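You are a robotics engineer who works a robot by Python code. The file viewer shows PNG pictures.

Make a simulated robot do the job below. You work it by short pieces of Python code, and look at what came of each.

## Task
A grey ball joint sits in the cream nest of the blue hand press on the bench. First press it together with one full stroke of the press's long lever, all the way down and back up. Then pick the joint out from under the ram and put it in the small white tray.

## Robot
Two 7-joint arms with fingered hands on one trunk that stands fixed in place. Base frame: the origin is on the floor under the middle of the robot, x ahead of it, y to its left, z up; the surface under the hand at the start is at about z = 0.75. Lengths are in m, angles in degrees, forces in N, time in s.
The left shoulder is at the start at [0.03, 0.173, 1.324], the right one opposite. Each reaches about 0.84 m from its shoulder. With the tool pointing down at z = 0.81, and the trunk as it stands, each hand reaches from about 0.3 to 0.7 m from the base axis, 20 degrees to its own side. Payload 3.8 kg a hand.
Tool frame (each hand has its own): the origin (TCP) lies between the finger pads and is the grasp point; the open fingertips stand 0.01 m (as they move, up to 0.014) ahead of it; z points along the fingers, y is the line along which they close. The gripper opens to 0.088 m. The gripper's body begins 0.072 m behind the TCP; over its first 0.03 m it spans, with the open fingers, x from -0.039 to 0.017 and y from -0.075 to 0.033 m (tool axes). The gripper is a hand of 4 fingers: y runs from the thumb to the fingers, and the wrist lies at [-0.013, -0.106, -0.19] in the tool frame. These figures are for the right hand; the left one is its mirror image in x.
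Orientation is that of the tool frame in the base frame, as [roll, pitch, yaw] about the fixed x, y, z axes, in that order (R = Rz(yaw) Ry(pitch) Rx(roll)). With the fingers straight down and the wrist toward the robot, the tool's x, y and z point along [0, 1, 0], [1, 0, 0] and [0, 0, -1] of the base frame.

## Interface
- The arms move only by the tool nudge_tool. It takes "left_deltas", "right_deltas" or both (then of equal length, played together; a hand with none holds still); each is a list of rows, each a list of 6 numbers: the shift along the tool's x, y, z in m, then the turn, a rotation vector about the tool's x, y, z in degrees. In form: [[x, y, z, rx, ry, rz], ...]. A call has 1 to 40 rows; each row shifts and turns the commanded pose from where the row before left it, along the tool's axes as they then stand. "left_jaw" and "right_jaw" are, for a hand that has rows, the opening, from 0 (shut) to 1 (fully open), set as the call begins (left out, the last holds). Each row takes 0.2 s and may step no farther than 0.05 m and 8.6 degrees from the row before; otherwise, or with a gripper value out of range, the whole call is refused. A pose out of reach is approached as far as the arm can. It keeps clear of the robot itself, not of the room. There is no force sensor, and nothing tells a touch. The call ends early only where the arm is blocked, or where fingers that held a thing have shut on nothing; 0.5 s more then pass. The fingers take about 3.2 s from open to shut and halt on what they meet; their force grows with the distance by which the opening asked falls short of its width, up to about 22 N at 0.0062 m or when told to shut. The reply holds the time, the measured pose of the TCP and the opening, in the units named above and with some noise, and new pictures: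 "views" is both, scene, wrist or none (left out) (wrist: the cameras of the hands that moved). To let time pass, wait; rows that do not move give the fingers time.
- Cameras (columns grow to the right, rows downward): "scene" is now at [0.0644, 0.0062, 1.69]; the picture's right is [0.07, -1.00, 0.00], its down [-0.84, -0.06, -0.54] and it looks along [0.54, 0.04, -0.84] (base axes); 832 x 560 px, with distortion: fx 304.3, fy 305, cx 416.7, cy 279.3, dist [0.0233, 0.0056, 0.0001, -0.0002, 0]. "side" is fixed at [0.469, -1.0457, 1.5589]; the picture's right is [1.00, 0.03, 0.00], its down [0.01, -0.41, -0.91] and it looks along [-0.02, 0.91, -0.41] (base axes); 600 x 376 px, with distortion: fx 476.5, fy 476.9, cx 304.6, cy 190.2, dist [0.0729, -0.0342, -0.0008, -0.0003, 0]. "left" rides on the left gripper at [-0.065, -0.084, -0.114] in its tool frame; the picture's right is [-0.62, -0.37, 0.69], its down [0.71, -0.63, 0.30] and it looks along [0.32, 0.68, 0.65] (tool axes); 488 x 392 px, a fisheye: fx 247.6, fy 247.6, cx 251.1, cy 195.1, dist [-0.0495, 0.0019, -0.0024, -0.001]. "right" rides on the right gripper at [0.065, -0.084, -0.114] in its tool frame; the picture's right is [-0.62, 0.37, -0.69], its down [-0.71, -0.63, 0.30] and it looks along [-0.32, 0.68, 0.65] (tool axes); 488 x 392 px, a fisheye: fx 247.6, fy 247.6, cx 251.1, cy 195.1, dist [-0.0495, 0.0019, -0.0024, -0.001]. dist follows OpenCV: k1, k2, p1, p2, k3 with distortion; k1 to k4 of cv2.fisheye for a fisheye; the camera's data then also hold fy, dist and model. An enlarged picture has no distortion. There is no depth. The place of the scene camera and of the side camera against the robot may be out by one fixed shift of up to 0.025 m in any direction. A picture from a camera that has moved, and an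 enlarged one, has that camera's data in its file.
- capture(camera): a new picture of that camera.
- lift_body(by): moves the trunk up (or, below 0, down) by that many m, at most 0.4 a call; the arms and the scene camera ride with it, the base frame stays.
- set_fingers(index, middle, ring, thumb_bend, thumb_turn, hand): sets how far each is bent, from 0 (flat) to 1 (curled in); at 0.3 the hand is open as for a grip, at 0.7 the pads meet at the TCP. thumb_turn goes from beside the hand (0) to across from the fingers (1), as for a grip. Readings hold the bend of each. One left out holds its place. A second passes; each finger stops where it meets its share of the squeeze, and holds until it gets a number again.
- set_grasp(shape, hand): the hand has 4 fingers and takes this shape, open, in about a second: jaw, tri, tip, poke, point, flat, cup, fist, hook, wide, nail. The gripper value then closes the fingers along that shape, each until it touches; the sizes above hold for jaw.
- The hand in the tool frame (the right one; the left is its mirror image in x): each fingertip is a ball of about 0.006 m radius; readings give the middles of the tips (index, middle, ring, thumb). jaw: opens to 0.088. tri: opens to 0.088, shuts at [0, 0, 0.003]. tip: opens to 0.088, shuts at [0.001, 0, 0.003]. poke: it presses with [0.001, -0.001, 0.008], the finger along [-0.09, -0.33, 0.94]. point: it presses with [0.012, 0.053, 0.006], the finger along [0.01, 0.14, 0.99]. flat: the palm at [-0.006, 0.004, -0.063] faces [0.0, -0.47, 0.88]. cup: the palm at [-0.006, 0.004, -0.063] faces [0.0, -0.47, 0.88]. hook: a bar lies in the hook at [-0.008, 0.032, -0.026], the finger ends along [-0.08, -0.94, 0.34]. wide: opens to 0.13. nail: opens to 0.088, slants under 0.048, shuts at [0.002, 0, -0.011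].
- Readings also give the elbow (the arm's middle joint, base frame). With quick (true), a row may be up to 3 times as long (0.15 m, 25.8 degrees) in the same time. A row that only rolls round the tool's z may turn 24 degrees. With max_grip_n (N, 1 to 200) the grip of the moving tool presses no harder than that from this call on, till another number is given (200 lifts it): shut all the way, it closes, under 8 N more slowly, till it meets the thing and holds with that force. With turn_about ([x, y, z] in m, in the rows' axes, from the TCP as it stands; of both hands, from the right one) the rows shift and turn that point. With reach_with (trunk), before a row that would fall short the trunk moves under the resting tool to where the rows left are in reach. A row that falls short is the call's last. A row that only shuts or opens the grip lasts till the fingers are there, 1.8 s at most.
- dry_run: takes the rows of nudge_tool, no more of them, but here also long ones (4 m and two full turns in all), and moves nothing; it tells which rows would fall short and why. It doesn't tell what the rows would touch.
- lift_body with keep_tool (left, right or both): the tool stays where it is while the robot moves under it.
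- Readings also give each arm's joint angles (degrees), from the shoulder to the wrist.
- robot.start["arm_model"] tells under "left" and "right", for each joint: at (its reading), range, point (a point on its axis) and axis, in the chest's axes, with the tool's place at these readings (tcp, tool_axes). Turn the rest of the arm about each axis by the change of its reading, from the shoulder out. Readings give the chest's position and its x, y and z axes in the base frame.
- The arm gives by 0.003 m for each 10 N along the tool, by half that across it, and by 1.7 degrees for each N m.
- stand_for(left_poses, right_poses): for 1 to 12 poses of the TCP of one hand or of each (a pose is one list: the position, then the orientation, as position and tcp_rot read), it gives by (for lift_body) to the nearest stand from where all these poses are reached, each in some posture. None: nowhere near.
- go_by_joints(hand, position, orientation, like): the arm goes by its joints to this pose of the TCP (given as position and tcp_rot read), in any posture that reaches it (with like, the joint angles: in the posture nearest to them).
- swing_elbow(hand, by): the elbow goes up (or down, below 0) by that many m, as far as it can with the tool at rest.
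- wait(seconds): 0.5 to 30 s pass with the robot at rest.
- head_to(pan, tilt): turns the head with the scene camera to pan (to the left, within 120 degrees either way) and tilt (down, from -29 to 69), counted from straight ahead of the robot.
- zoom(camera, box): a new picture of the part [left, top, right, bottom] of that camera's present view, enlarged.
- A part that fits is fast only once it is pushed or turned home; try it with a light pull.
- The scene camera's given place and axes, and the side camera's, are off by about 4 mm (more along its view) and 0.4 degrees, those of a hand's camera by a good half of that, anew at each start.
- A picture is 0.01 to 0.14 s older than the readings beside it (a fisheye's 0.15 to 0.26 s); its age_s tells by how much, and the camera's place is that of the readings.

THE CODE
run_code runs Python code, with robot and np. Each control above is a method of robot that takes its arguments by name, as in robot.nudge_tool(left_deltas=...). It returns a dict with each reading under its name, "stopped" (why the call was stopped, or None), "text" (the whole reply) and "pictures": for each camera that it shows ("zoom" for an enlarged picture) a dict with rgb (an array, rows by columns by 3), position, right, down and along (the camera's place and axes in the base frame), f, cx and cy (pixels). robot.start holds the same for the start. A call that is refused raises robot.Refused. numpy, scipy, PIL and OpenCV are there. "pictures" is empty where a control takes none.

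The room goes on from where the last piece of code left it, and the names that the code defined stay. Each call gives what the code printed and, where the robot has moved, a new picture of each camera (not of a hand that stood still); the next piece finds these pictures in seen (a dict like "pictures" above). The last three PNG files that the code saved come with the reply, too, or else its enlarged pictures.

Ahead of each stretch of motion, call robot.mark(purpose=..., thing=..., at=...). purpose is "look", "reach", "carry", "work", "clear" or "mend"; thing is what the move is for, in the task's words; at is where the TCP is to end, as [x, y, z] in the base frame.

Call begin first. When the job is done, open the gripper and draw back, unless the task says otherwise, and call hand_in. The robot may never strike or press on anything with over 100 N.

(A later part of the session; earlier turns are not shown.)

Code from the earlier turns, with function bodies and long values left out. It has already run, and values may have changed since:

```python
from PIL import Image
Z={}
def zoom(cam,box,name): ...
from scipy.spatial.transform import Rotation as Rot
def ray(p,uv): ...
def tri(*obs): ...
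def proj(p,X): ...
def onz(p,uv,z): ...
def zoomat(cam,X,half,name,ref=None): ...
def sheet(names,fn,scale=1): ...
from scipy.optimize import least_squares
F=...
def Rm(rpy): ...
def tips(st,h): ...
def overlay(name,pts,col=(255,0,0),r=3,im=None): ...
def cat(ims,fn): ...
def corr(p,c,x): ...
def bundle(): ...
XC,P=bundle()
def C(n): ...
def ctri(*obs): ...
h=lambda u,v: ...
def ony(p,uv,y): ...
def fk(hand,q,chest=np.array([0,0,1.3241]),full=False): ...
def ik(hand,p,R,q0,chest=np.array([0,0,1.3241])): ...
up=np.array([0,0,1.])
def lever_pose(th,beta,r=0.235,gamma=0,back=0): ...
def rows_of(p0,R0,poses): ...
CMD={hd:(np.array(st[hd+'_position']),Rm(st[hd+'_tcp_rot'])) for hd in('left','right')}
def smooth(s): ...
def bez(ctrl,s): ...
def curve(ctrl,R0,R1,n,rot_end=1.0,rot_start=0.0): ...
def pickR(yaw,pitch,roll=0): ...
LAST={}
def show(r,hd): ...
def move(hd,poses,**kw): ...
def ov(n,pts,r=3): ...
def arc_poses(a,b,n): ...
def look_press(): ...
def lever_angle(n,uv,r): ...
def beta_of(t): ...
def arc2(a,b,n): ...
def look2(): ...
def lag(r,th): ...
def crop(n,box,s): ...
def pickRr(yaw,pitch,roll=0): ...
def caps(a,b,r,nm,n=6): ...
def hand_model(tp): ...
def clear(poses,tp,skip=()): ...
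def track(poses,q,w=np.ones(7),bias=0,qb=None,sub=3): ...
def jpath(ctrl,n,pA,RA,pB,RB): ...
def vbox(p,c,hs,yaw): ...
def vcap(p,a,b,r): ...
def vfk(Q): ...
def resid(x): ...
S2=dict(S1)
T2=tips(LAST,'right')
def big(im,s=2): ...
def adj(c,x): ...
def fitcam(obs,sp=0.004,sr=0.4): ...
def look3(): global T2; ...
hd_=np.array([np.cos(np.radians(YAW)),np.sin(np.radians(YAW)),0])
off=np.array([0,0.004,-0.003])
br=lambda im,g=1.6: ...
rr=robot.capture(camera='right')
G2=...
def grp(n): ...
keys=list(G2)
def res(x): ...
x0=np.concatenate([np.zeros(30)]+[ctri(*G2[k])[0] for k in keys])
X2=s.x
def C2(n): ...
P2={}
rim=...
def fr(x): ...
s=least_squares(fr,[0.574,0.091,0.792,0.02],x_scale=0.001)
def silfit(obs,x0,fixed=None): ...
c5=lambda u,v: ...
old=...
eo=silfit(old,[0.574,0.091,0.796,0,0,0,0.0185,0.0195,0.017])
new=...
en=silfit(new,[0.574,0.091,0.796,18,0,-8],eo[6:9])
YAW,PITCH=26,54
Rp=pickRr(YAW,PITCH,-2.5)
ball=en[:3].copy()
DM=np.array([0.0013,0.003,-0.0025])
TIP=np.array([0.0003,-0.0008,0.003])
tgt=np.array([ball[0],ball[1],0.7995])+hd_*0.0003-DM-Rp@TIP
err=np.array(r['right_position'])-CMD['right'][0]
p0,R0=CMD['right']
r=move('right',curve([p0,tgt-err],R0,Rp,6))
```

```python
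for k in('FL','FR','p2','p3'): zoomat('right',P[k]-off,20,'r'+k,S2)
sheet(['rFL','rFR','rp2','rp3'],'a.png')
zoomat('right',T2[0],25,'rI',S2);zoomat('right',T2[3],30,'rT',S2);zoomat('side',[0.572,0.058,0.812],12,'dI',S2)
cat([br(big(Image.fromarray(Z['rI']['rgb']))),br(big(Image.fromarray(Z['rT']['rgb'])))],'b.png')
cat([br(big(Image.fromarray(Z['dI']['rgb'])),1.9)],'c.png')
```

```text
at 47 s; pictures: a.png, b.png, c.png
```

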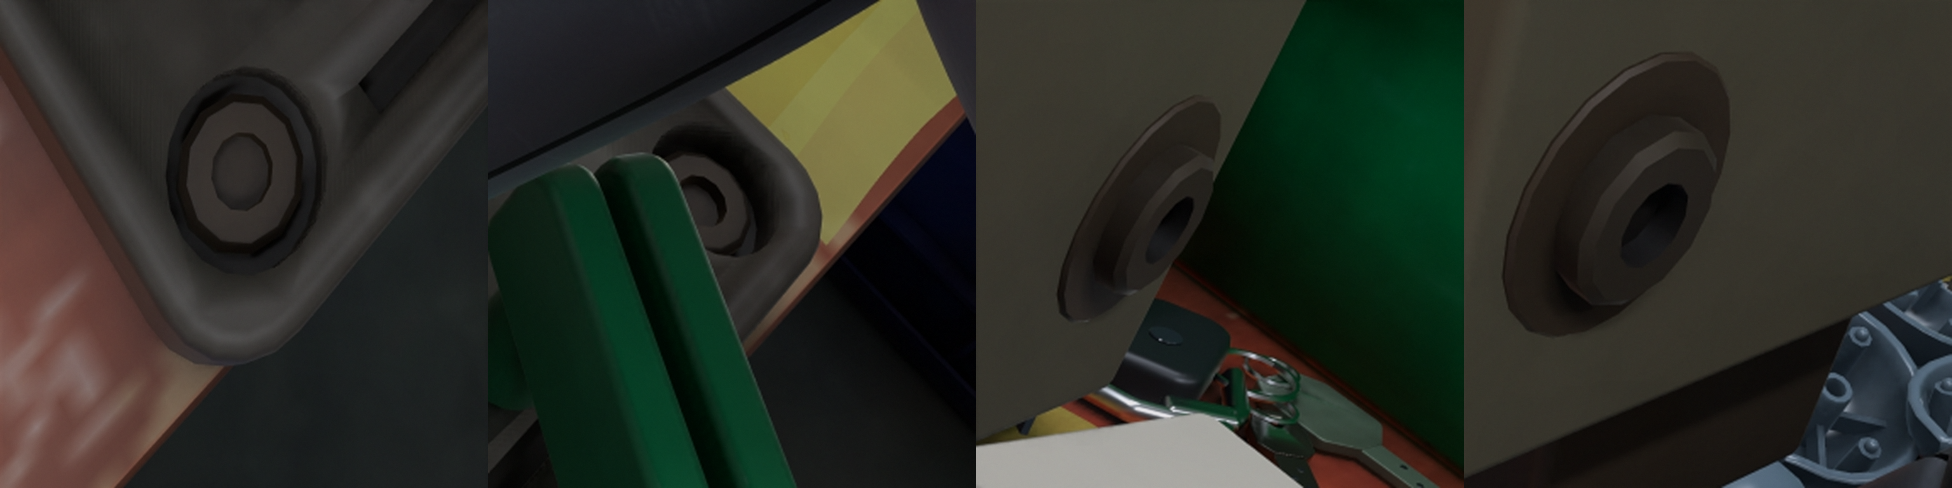

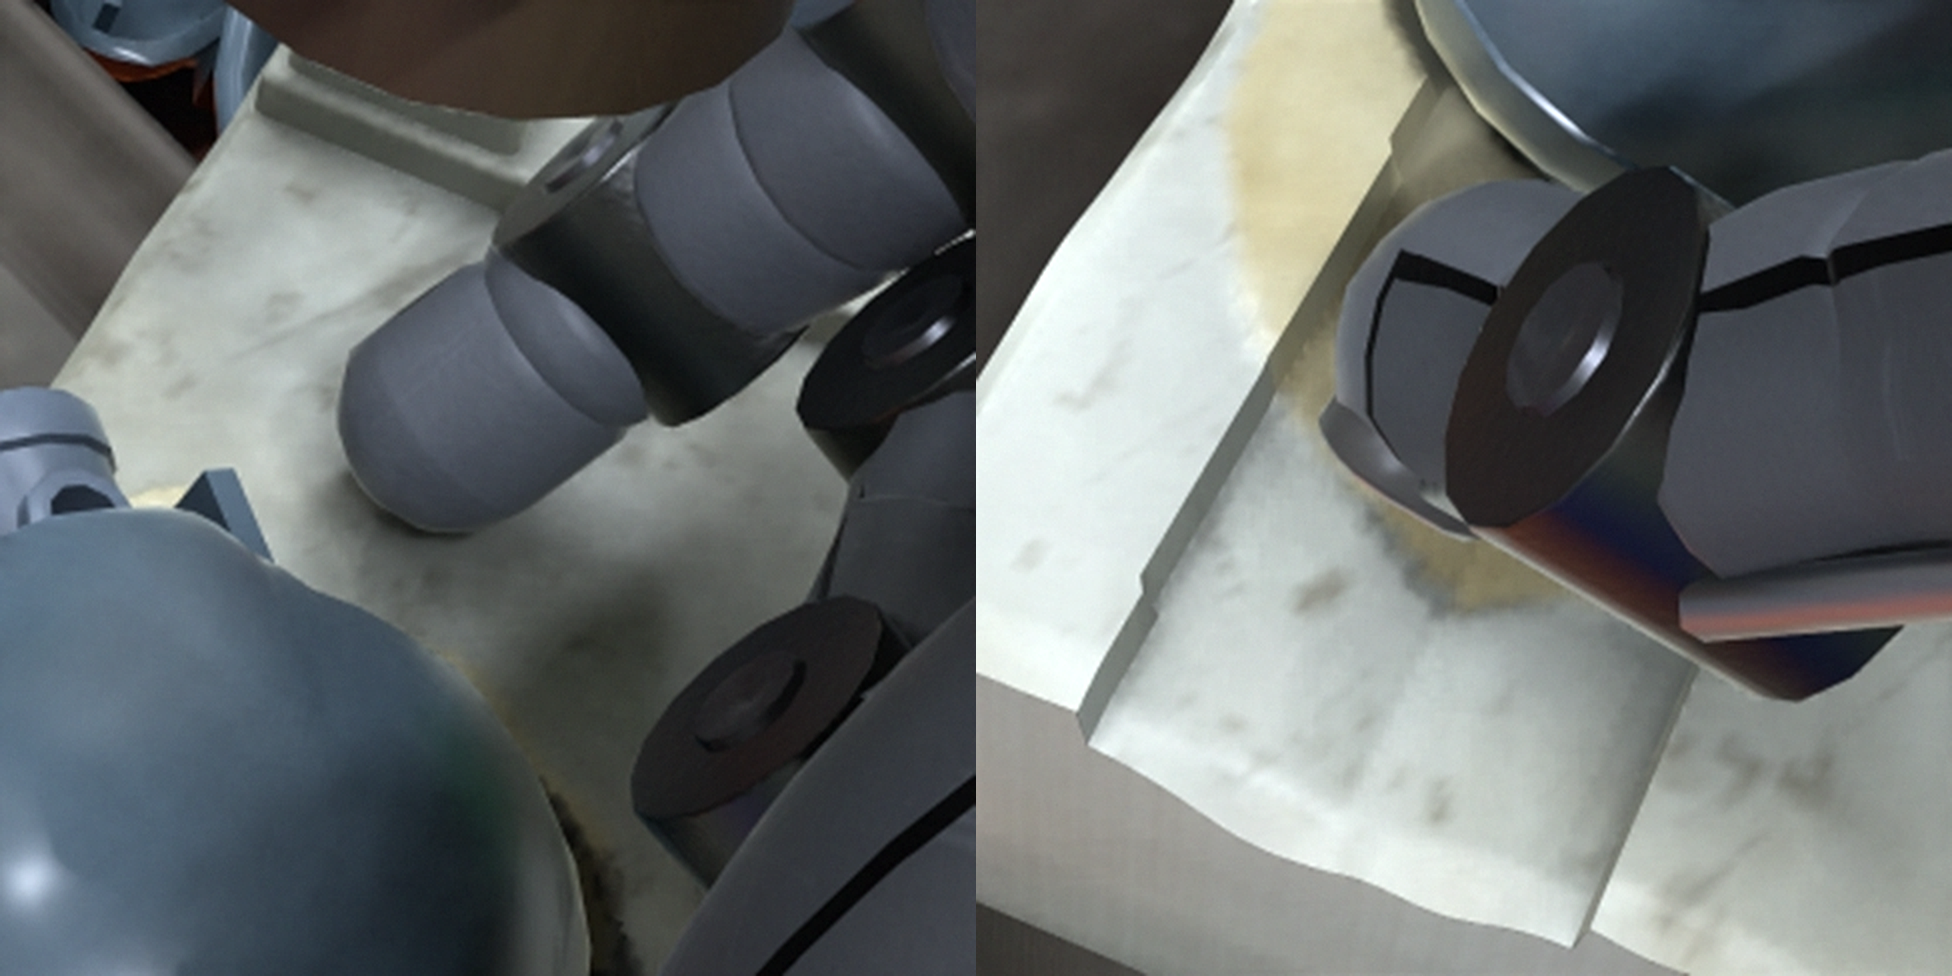

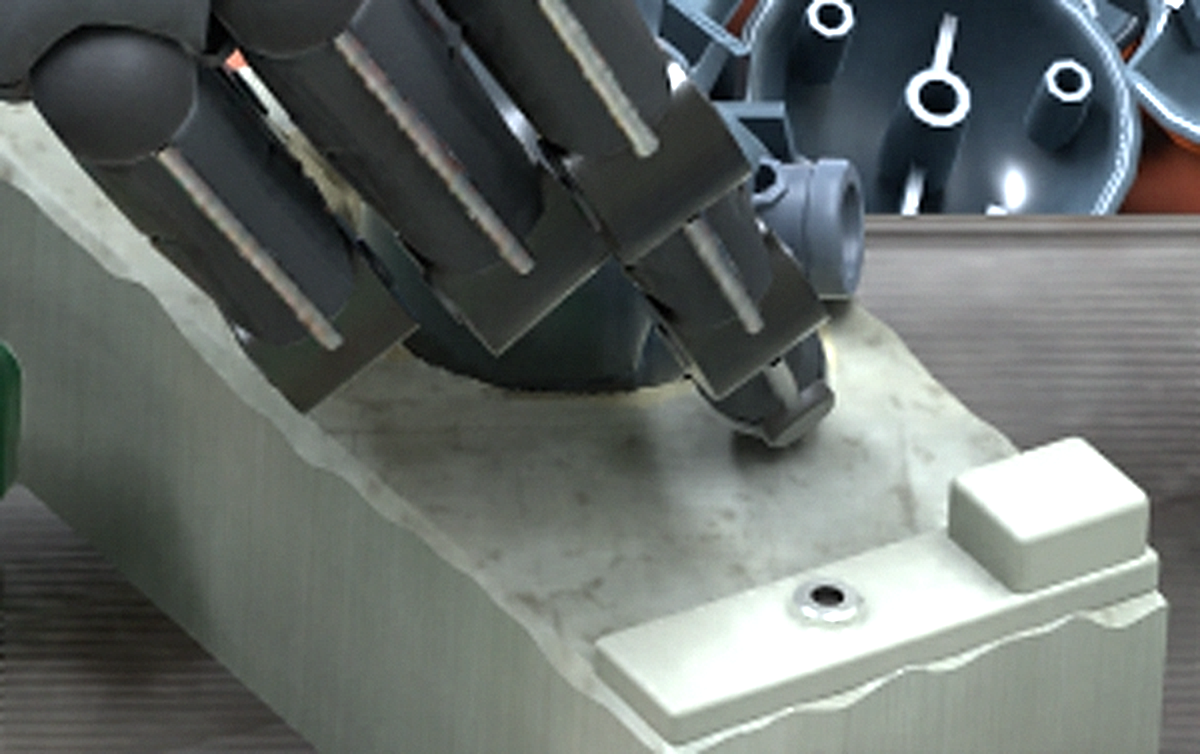

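```python
Q2={k:v[0] for k,v in P2.items()}
OR=[('rFL',(242,171),Q2['FL']),('rFR',(212,201),Q2['FR']),('rp2',(194,229),Q2['p2']),('rp3',(190,225),Q2['p3']),('rN',h(143,696),Q2['nBL']),('rN',h(710,926),Q2['nFL']),('rT',h(101,712),Q2['gB']),('rT',h(113,743),Q2['gBlow']),('rT',h(612,928),Q2['gF'])]
xr=fitcam(OR)
OL=[('lN',h(1334-976,103),Q2['p1']),('lN',h(1448-976,298),Q2['p2']),('lN',h(1171-976,538),Q2['p3']),('lN',h(1550-976,141),Q2['nestscrew']),('lN',h(1057-976,778),Q2['nBL']),('lN',h(1143-976,800),Q2['gB'])]
xl=fitcam(OL)
cr=lambda n:adj(C(n),xr);cl=lambda n:adj(C(n),xl)
I=tri((cr('rI'),h(450,420)),(C('dI'),h(762,368)));print('index',I,(I[0]-T2[0]).round(4))
Tm=tri((cr('rT'),h(530,345)),(cl('lN'),h(1236-976,703)));print('thumb',Tm,(Tm[0]-T2[3]).round(4))
print('thumb joint',tri((cr('rT'),h(590,338)),(cl('lN'),h(1238-976,732))))
print('mid DIP',tri((cr('rI'),h(750,700)),(cl('lN'),h(1462-976,477))))
m=(I[0]+Tm[0])/2;print('mid-ball',(m-ball).round(4),'along',(m-ball)@hd_,(I[0]-ball)@hd_,(Tm[0]-ball)@hd_)
print('earR',tri((cr('rI'),h(232,468)),(cr('rI'),h(232,469)))[1],proj(cr('rI'),Q2['earR'])*2)
```

```text
[-0.1  2.9 -2.1] [ 0.16  0.05 -0.33] 1.6
[1.9 2.2 0.8] [ 0.13  0.14 -0.15] 1.0
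index (array([0.5893, 0.0644, 0.8001]), [0.0001, 0.0001]) [ 0.0023  0.002  -0.0047]
thumb (array([0.5587, 0.1205, 0.8042]), [0.0001, 0.0001]) [-0.0004  0.0036  0.0011]
thumb joint (array([0.5523, 0.1235, 0.8191]), [0.0002, 0.0002])
mid DIP (array([0.5592, 0.0802, 0.8225]), [0.0003, 0.0003])
mid-ball [-0.0004 -0.0005  0.0056] along -0.0005996056138076741 0.0008556326271359402 -0.002054843854751395
earR [0.0, 0.0] [[226.36082752 468.68380607]]
at 47 s; pictures: none, as the robot has not moved
```

```python
p0,R0=CMD['right'];It=np.array([0,0.03,0.003])
dR=Rot.from_rotvec(-np.radians(4)*hd_).as_matrix();R1=dR@R0
print('thumb drop',((R0-R1)@np.array([0,-0.061,0]))[2]);assert ((R0-R1)@np.array([0,-0.061,0]))[2]>0
p1=p0+R0@It-R1@It-up*0.0012+hd_*0.0007
print(clear([(p1+DM,R1),(p1+DM+up*0.014-hd_*0.003,R1)],[[0.0005,0.03,0.003],[-0.010,0.018,-0.015],[-0.026,0.018,-0.02],[0,-0.03,0.003]]))
robot.mark(purpose='mend',thing='the grey ball joint',at=[float(v) for v in p1])
r=move('right',curve([p0,p1],R0,R1,3))
S2['right']=robot.capture(camera='right')['pictures']['right'];T2=tips(LAST,'right');print(T2.round(4))
def look4():
    for k in('FL','FR','p2','p3'): zoomat('right',P[k]-off,20,'r'+k,S2)
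    sheet(['rFL','rFR','rp2','rp3'],'a.png')
    zoomat('right',T2[0],25,'rI',S2);zoomat('right',T2[3],30,'rT',S2);zoomat('side',[0.572,0.058,0.812],12,'dI',S2);zoomat('left',[0.565,0.085,0.81],22,'lN',S2)
    cat([br(big(Image.fromarray(Z['rI']['rgb']))),br(big(Image.fromarray(Z['rT']['rgb'])))],'b.png')
    cat([br(big(Image.fromarray(Z['lN']['rgb']))),br(big(Image.fromarray(Z['dI']['rgb'][:,:500])),1.9)],'c.png')
look4()
```

```text
thumb drop 0.004247285193945958
{'nest': (-0.0051, 'thumb', 0), 'head': (0.0038, 'palm', 1), 'bench': (0.0111, 'thumb', 0), 'ram': (0.0115, 'index', 1), 'nestblock': (0.0156, 'index', 0), 'green': (0.0182, 'ring', 0), 'bolt': (0.0229, 'palm', 1), 'headtop': (0.0383, 'cam', 1)}
t 47.7 stopped None | pos [0.5733 0.0898 0.8034] err mm [1.1 1.1 2. ] rot err [-0.2  0.3  0.2]
  grip 0.051 bend [0.46, 0.93, 0.95, 0.49, 0.99] tips [[0.0001, 0.0314, 0.0028], [-0.0075, -0.0027, -0.0403], [-0.0205, -0.0065, -0.0459], [0.0012, -0.0303, 0.0019]]
  q [-6.1, 95.3, 35.0, 76.5, 45.7, -83.8, -4.7] chest [-0.0011, 0.0006, 1.1419]
[[0.5895 0.0628 0.8042]
 [0.5444 0.0806 0.8311]
 [0.5306 0.0773 0.8276]
 [0.5611 0.1174 0.7997]]
at 48 s; pictures: scene, right, side, a.png, b.png, c.png
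```

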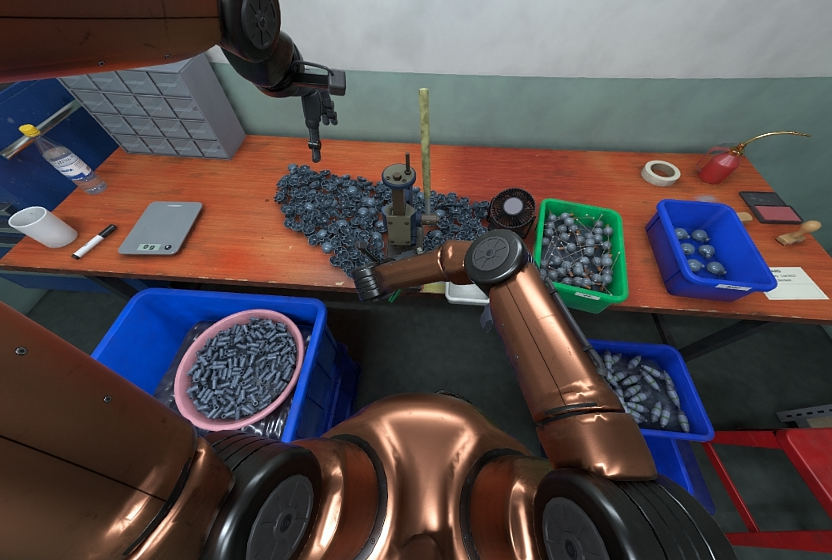

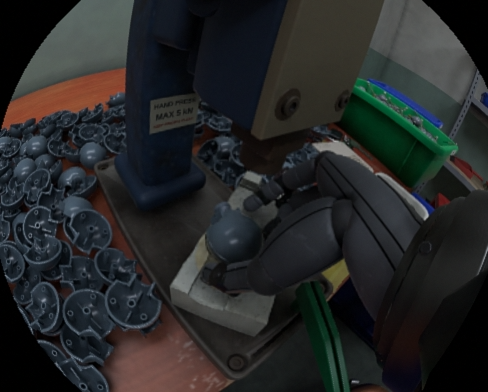

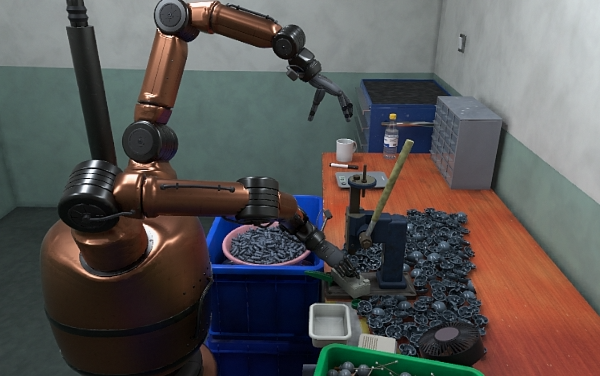

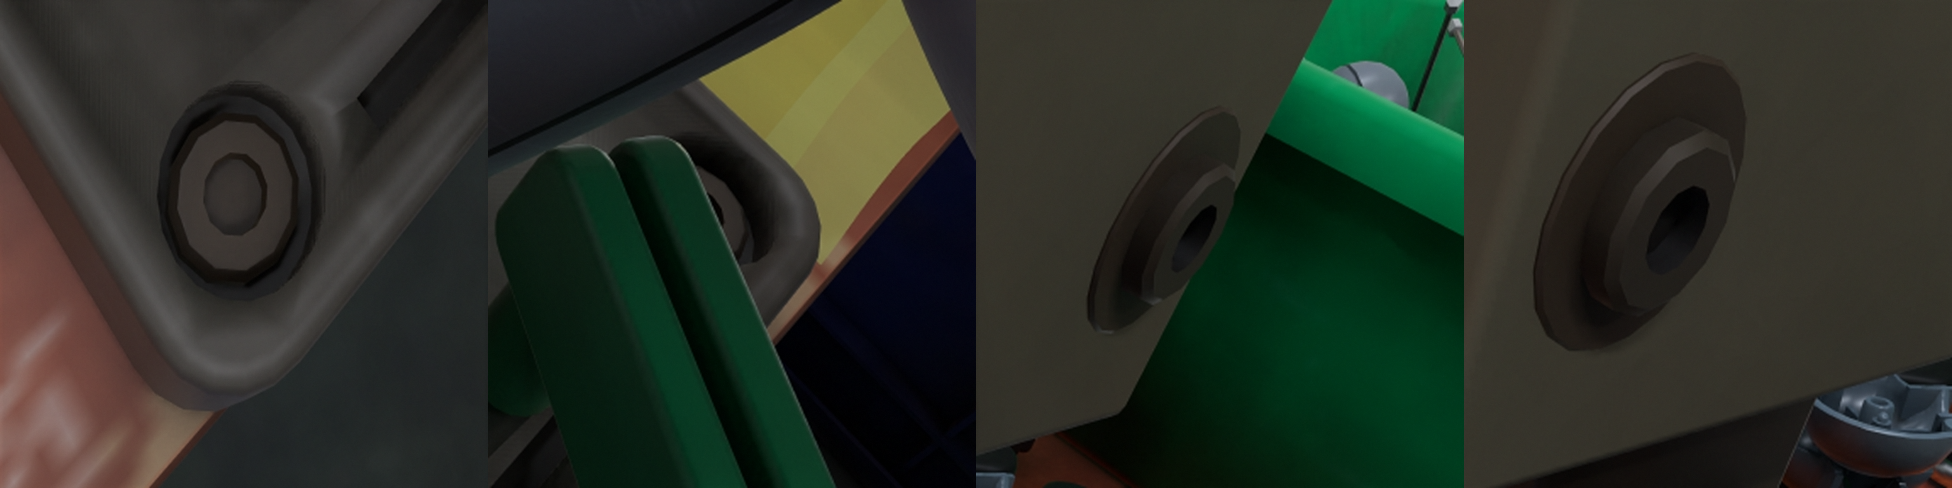

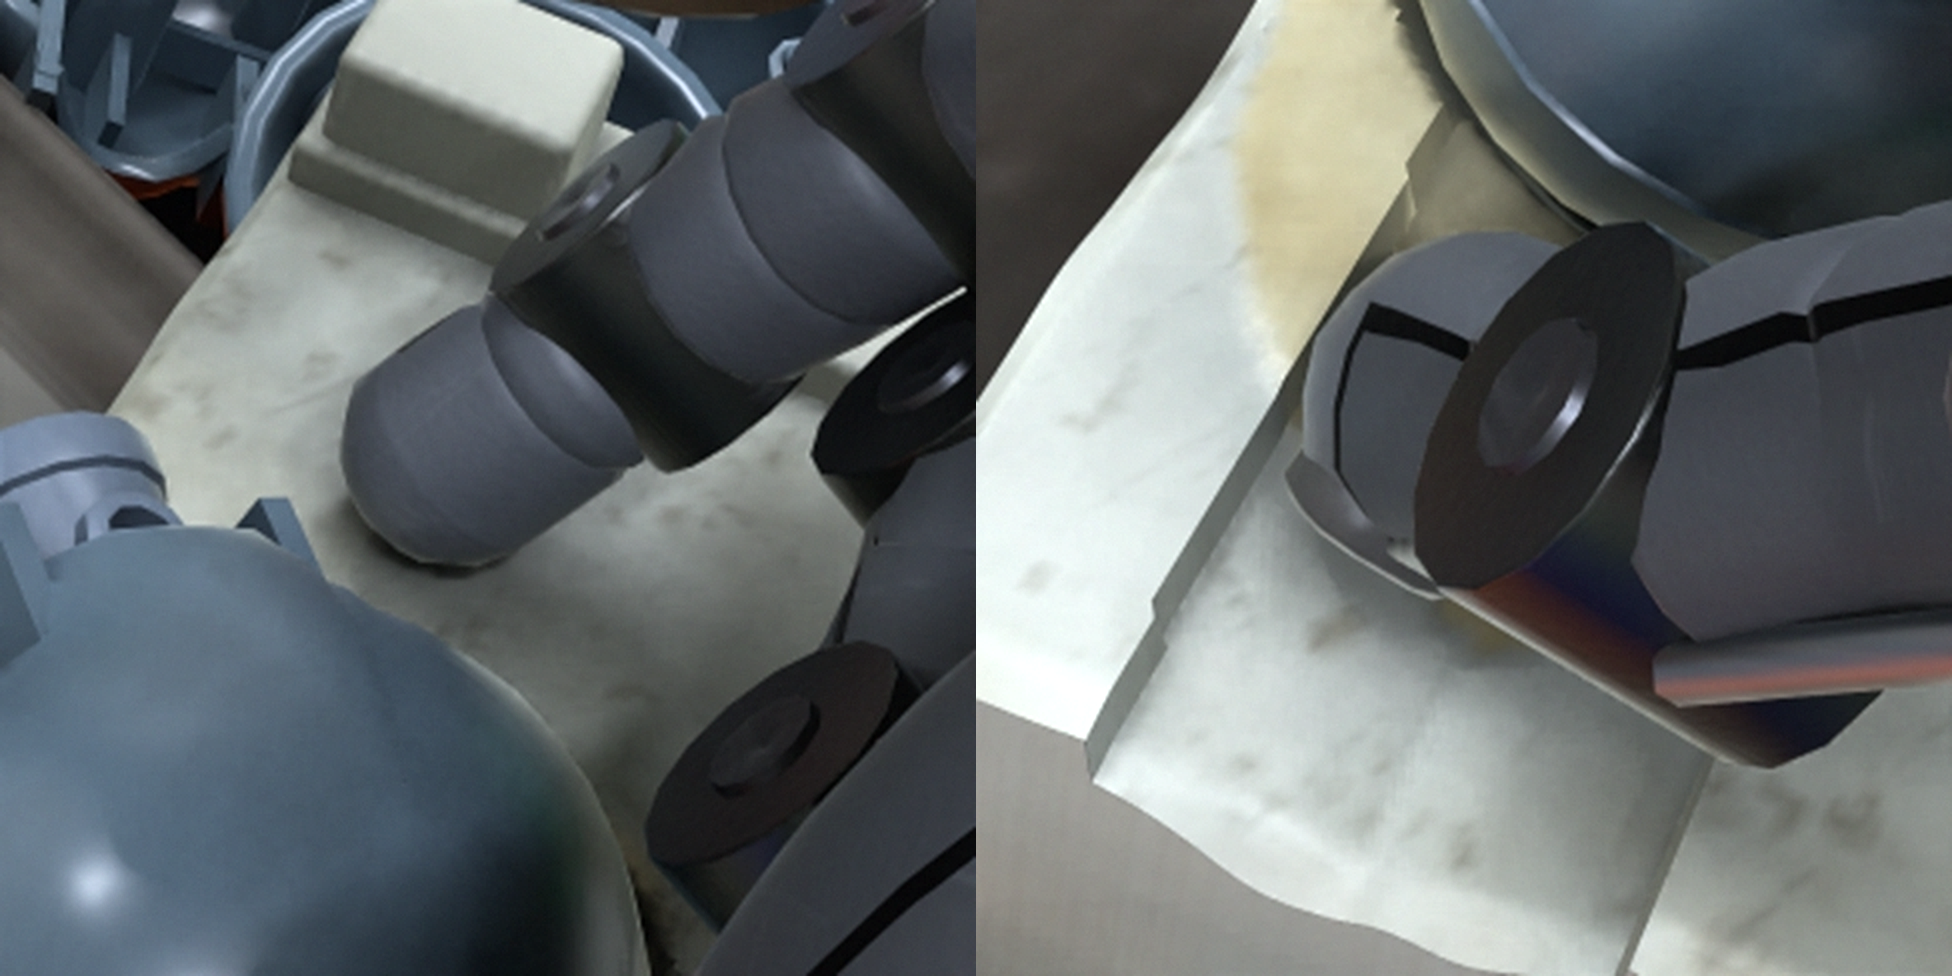

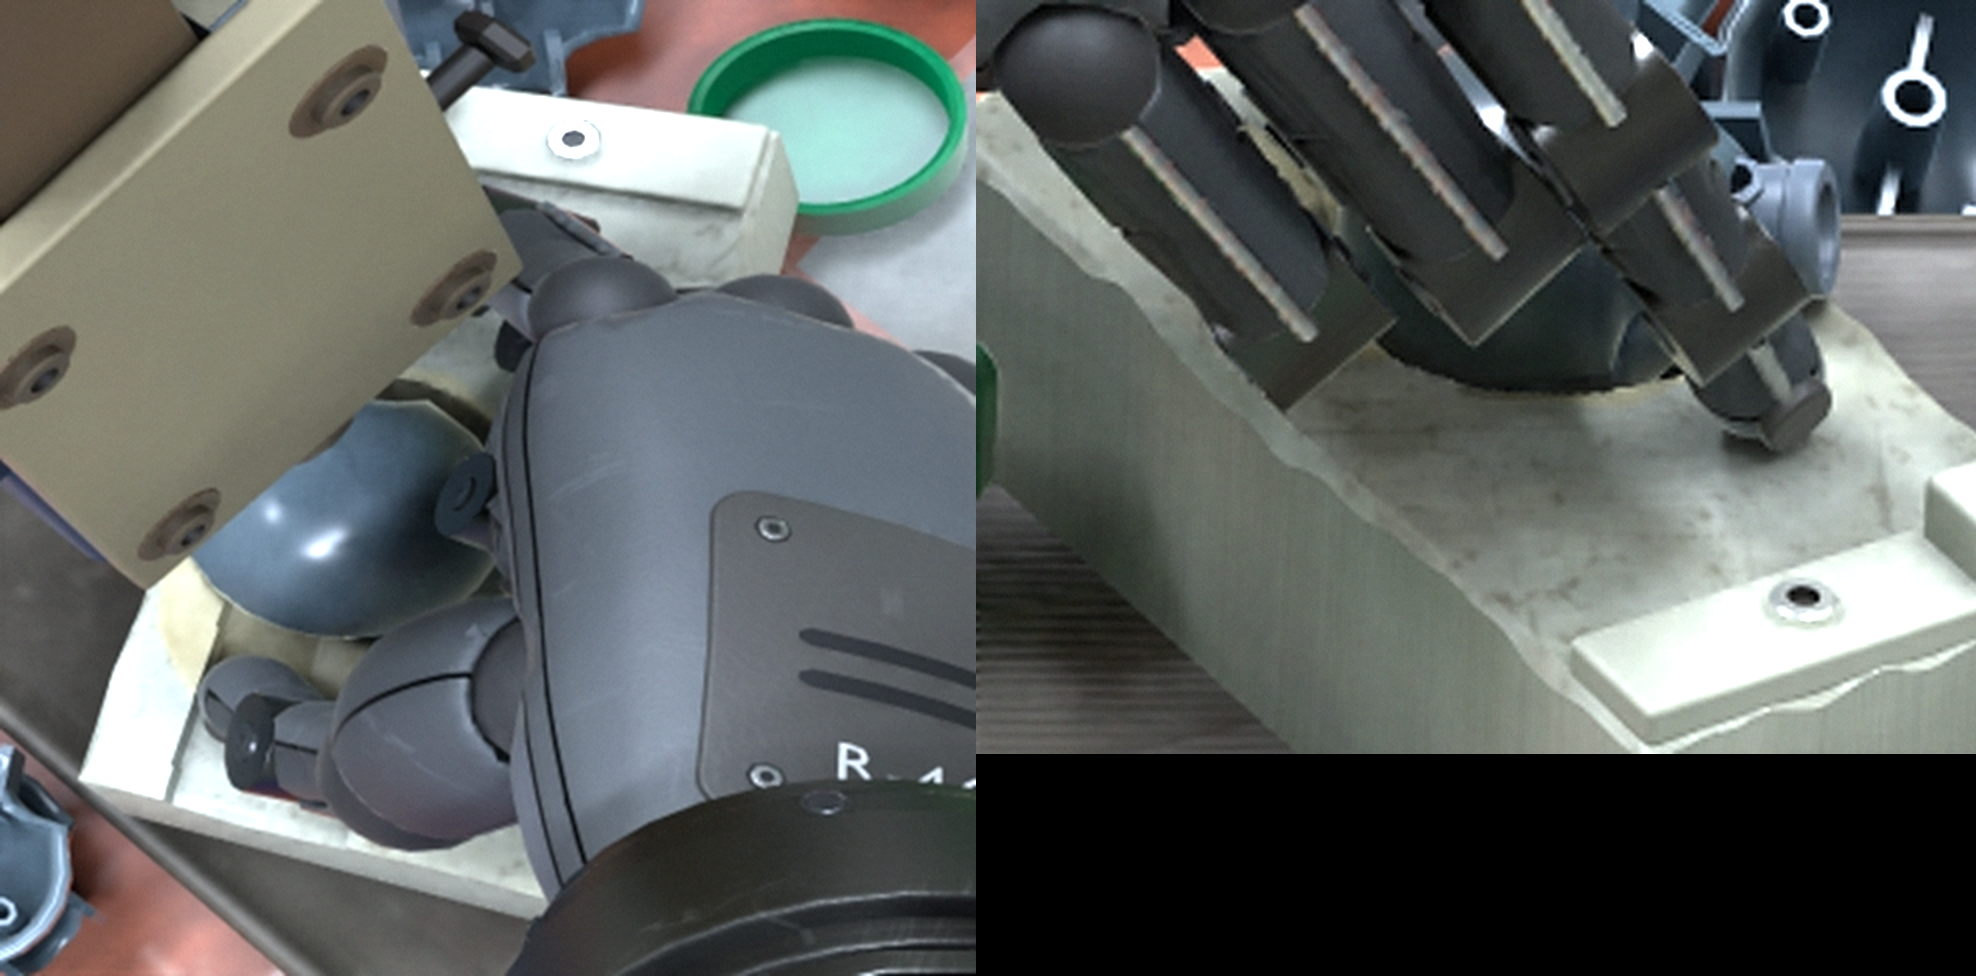

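```python
OR=[('rFL',(236,195),Q2['FL']),('rp2',(218,239),Q2['p2']),('rp3',(213,230),Q2['p3']),('rT',h(109,742),Q2['gB']),('rT',h(118,778),Q2['gBlow']),('rI',h(288,498),Q2['earR'])]
xr=fitcam(OR);xl=fitcam([('lN',h(357,103),Q2['p1']),('lN',h(471,298),Q2['p2']),('lN',h(194,536),Q2['p3']),('lN',h(573,139),Q2['nestscrew']),('lN',h(81,776),Q2['nBL']),('lN',h(167,798),Q2['gB'])])
I=tri((cr('rI'),h(452,457)),(C('dI'),h(1760-976,368)));Tm=tri((cr('rT'),h(497,400)),(cl('lN'),h(250,705)))
print('index',I,'thumb',Tm,'joint',tri((cr('rT'),h(564,393)),(cl('lN'),h(248,746))))
print('along',(I[0]-ball)@hd_,(Tm[0]-ball)@hd_)
r=move('right',[CMD['right']],right_jaw=0,max_grip_n=4)
look3();print(T2.round(4))
```

```text
[ 0.6  2.4 -2.8] [-0.03  0.01  0.01] 0.7
[2.2 2.1 1.2] [ 0.18  0.19 -0.15] 1.1
index (array([0.5914, 0.0658, 0.7992]), [0.0002, 0.0002]) thumb (array([0.5607, 0.1217, 0.7986]), [0.0, 0.0]) joint (array([0.5528, 0.1263, 0.8151]), [0.0003, 0.0003])
along 0.003356819729868891 0.00026878961399383724
t 48.4 stopped None | pos [0.5746 0.0894 0.8038] err mm [2.4 0.7 2.4] rot err [-0.3  0.5 -0.1]
  grip 0.035 bend [0.53, 0.98, 0.98, 0.56, 1.0] tips [[0.0014, 0.0245, 0.0027], [-0.0065, -0.0025, -0.0447], [-0.0209, -0.0058, -0.0513], [0.001, -0.0196, 0.0021]]
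  q [-6.2, 95.3, 34.9, 76.4, 45.6, -83.9, -4.7] chest [-0.001, 0.0006, 1.1419]
[[0.5885 0.069  0.8049]
 [0.5439 0.0796 0.8356]
 [0.5288 0.075  0.832 ]
 [0.5673 0.1075 0.8007]]
at 48 s; pictures: scene, right, side, a.png, b.png, c.png
```

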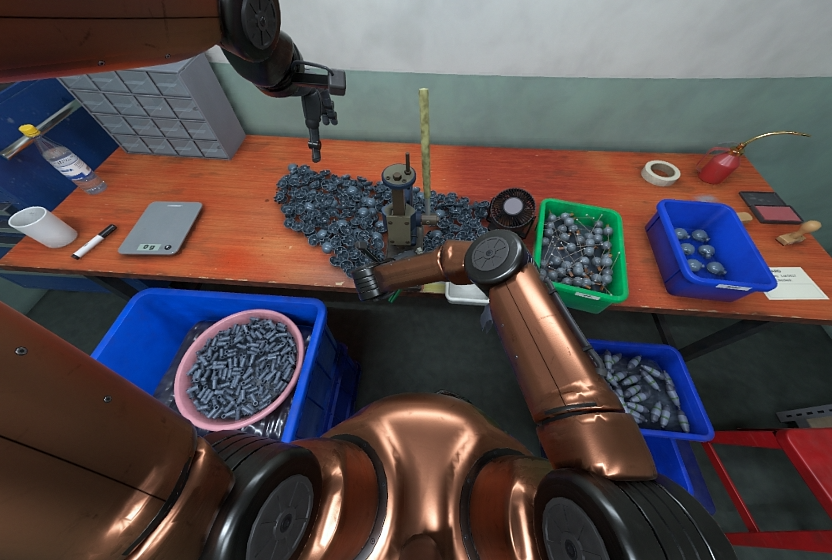

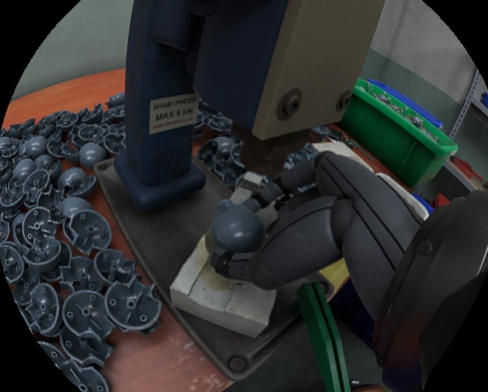

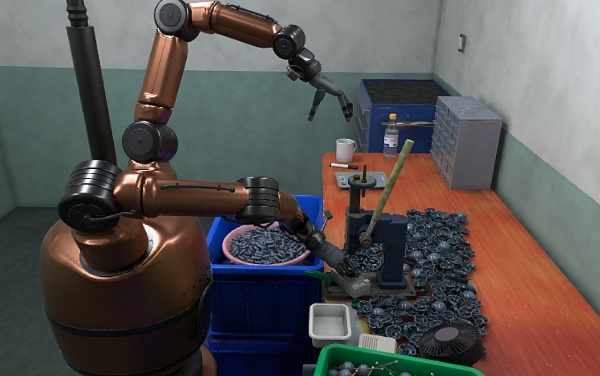

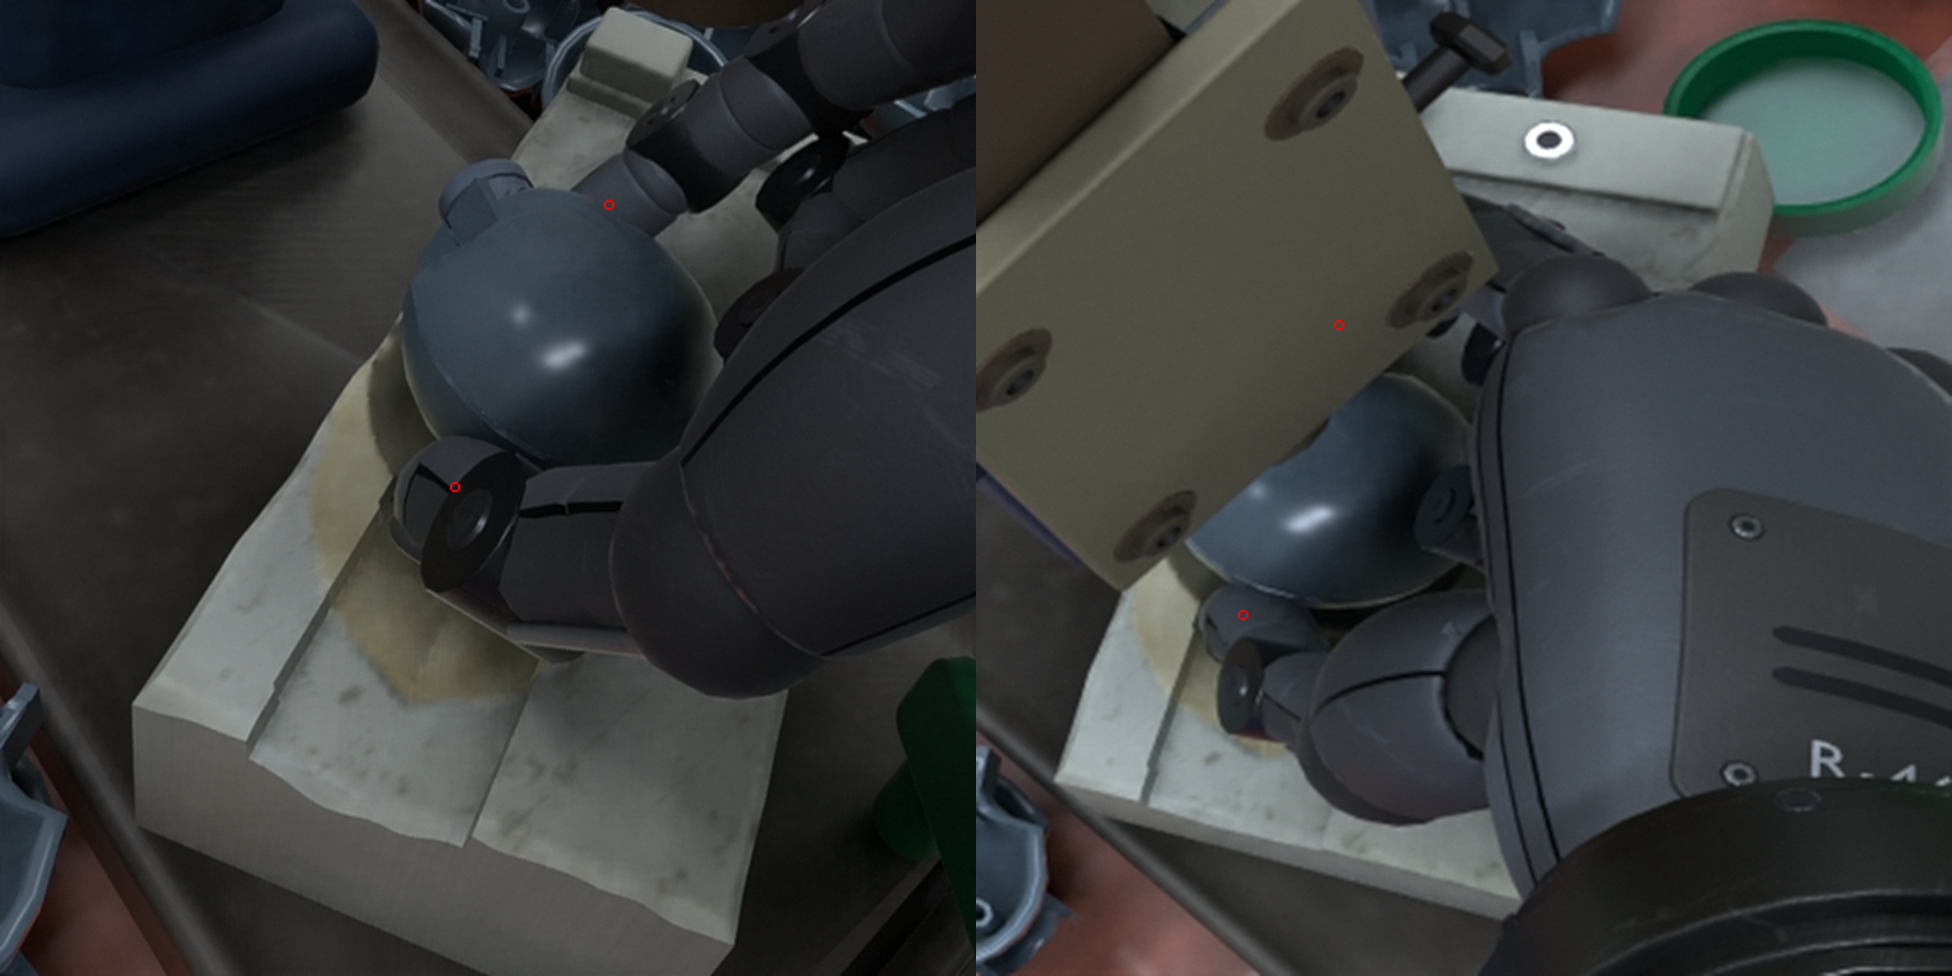

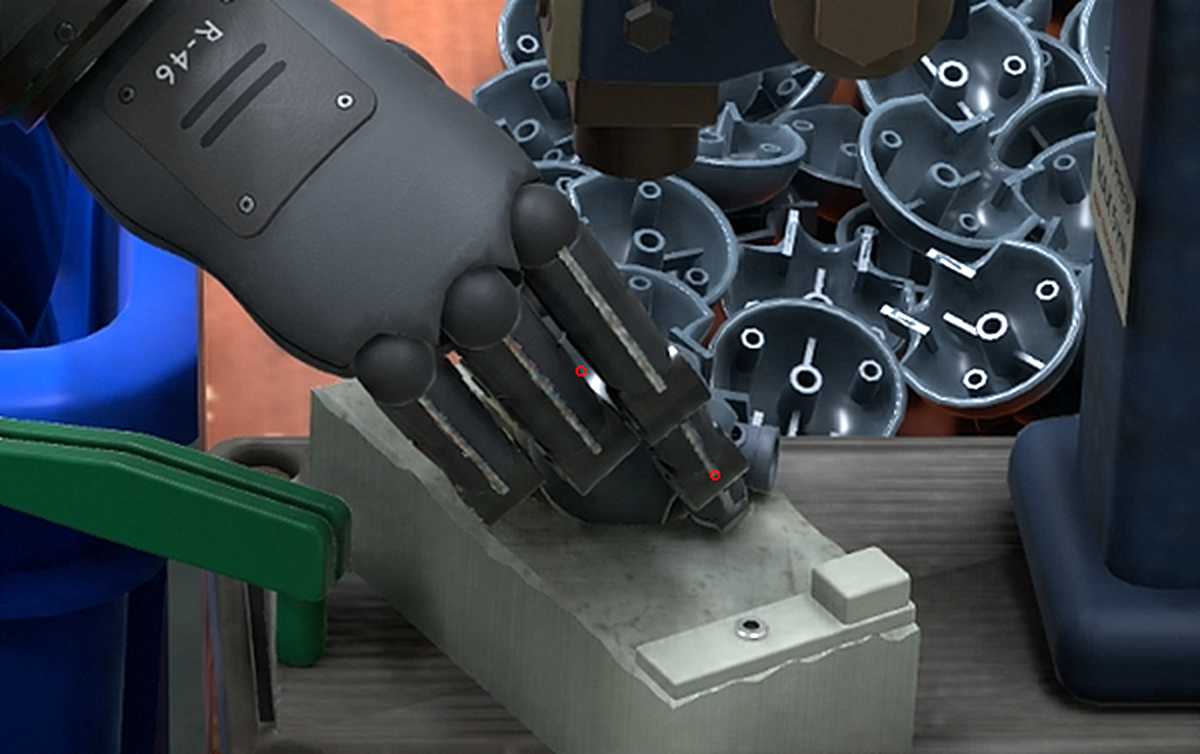

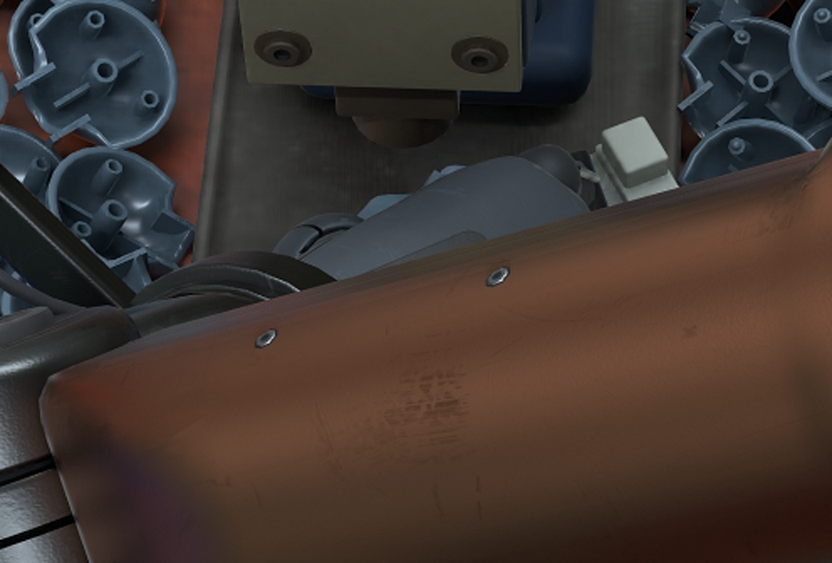

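```python
OR=[('rN',h(133,708),Q2['nBL']),('rN',h(734,944),Q2['nFL']),('rN',h(246,741),Q2['gB']),('rN',h(251,757),Q2['gBlow']),('rN',h(472,838),Q2['gF'])]
def fitcam2(obs,x0):
    def f(x):
        r=list((x[:3]-x0[:3])/0.001)+list((x[3:]-x0[3:])/np.radians(0.15))
        for n,uv,X in obs:
            o,d=ray(adj(C(n),x),uv);r+=list(np.cross(X-o,d)/0.0005)
        return np.array(r)
    s=least_squares(f,x0,x_scale=0.001);print((s.x[:3]*1000).round(1),np.degrees(s.x[3:]).round(2),round(s.cost,1));return s.x
xr=fitcam2(OR,xr);xl=fitcam2([('lN',h(355,104),Q2['p1']),('lN',h(470,298),Q2['p2']),('lN',h(193,537),Q2['p3']),('lN',h(572,140),Q2['nestscrew']),('lN',h(80,777),Q2['nBL']),('lN',h(166,799),Q2['gB'])],xl)
X2=X2.copy();X2[0:6]=xr;X2[6:12]=xl
new=[('rN',h(*p)) for p in[(403,310),(405,360),(425,415),(620,207),(670,255),(705,305),(720,350)]]+[('lN',h(*p)) for p in[(210,548),(240,577),(350,608),(410,603),(465,580),(400,373),(450,388),(490,425)]]+[('dF',h(*p)) for p in[(542,487),(556,505)]]
en2=silfit(new,[0.577,0.089,0.799,35,0,-15],eo[6:9])
Tm=tri((cr('rN'),h(458,500)),(cl('lN'),h(268,630)));I=tri((cr('rN'),h(607,203)),(C('dF'),h(718,497)))
print('thumb',Tm,'index',I,'by readings',(T2[[0,3]]+DM).round(4))
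for a_,b_ in((I[0],Tm[0]),T2[[0,3]]+DM):
    u=(a_-b_)/np.linalg.norm(a_-b_);v=en2[:3]-b_;print('ball off line',(v-u*(v@u)).round(4),np.linalg.norm(a_-b_).round(4))
```

```text
[ 1.2  2.7 -2.7] [-0.01 -0.02  0.01] 1.0
[2.2 2.  1.2] [ 0.17  0.2  -0.18] 0.5
[  0.5755   0.0901   0.8007  29.7829  -0.6444 -16.5297] [ 0.2  0.2  0.2  0.9 -0.2 -0.   0.1  0.2  0.4 -0.5 -0.3 -0.1 -0.9  0.3
  0.3  0.4  0.6 -0.5 -0.1 -0.2]
thumb (array([0.5663, 0.1121, 0.8006]), [0.0002, 0.0002]) index (array([0.5903, 0.07  , 0.8   ]), [0.001, 0.001]) by readings [[0.5898 0.072  0.8024]
 [0.5686 0.1105 0.7982]]
ball off line [-0.0025 -0.0014  0.0004] 0.0485
ball off line [-0.0033 -0.0018  0.0004] 0.0441
at 48 s; pictures: none, as the robot has not moved
```

```python
Z['rN_g']=Z['rN'];RAW_g=S2['right']['rgb']
Z['hold0']=robot.zoom(camera='right',box=[180,170,300,290])['pictures']['zoom']
p0,R0=CMD['right'];p1=p0+up*0.015-hd_*0.002
robot.mark(purpose='carry',thing='the grey ball joint',at=[0.518,-0.098,0.776])
r=move('right',curve([p0,p0+up*0.01,p1],R0,R0,4))
Z['hold1']=robot.zoom(camera='right',box=[180,170,300,290])['pictures']['zoom']
look3()
cat([br(big(Image.fromarray(Z[k]['rgb']))) for k in('hold0','hold1')],'c.png')
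```

```text
t 49.6 stopped None | pos [0.5719 0.088  0.8175] err mm [1.5 0.1 1.1] rot err [-0.1  0.   0.1]
  grip 0.0321 bend [0.54, 0.97, 0.99, 0.57, 1.0] tips [[0.0005, 0.0229, 0.0031], [-0.0065, -0.0025, -0.0447], [-0.0213, -0.0044, -0.0516], [-0.0001, -0.0199, 0.0022]]
  q [-6.0, 93.3, 35.6, 78.7, 47.0, -84.8, -5.2] chest [-0.0006, 0.0007, 1.1419]
at 50 s; pictures: scene, right, side, a.png, b.png, c.png
```

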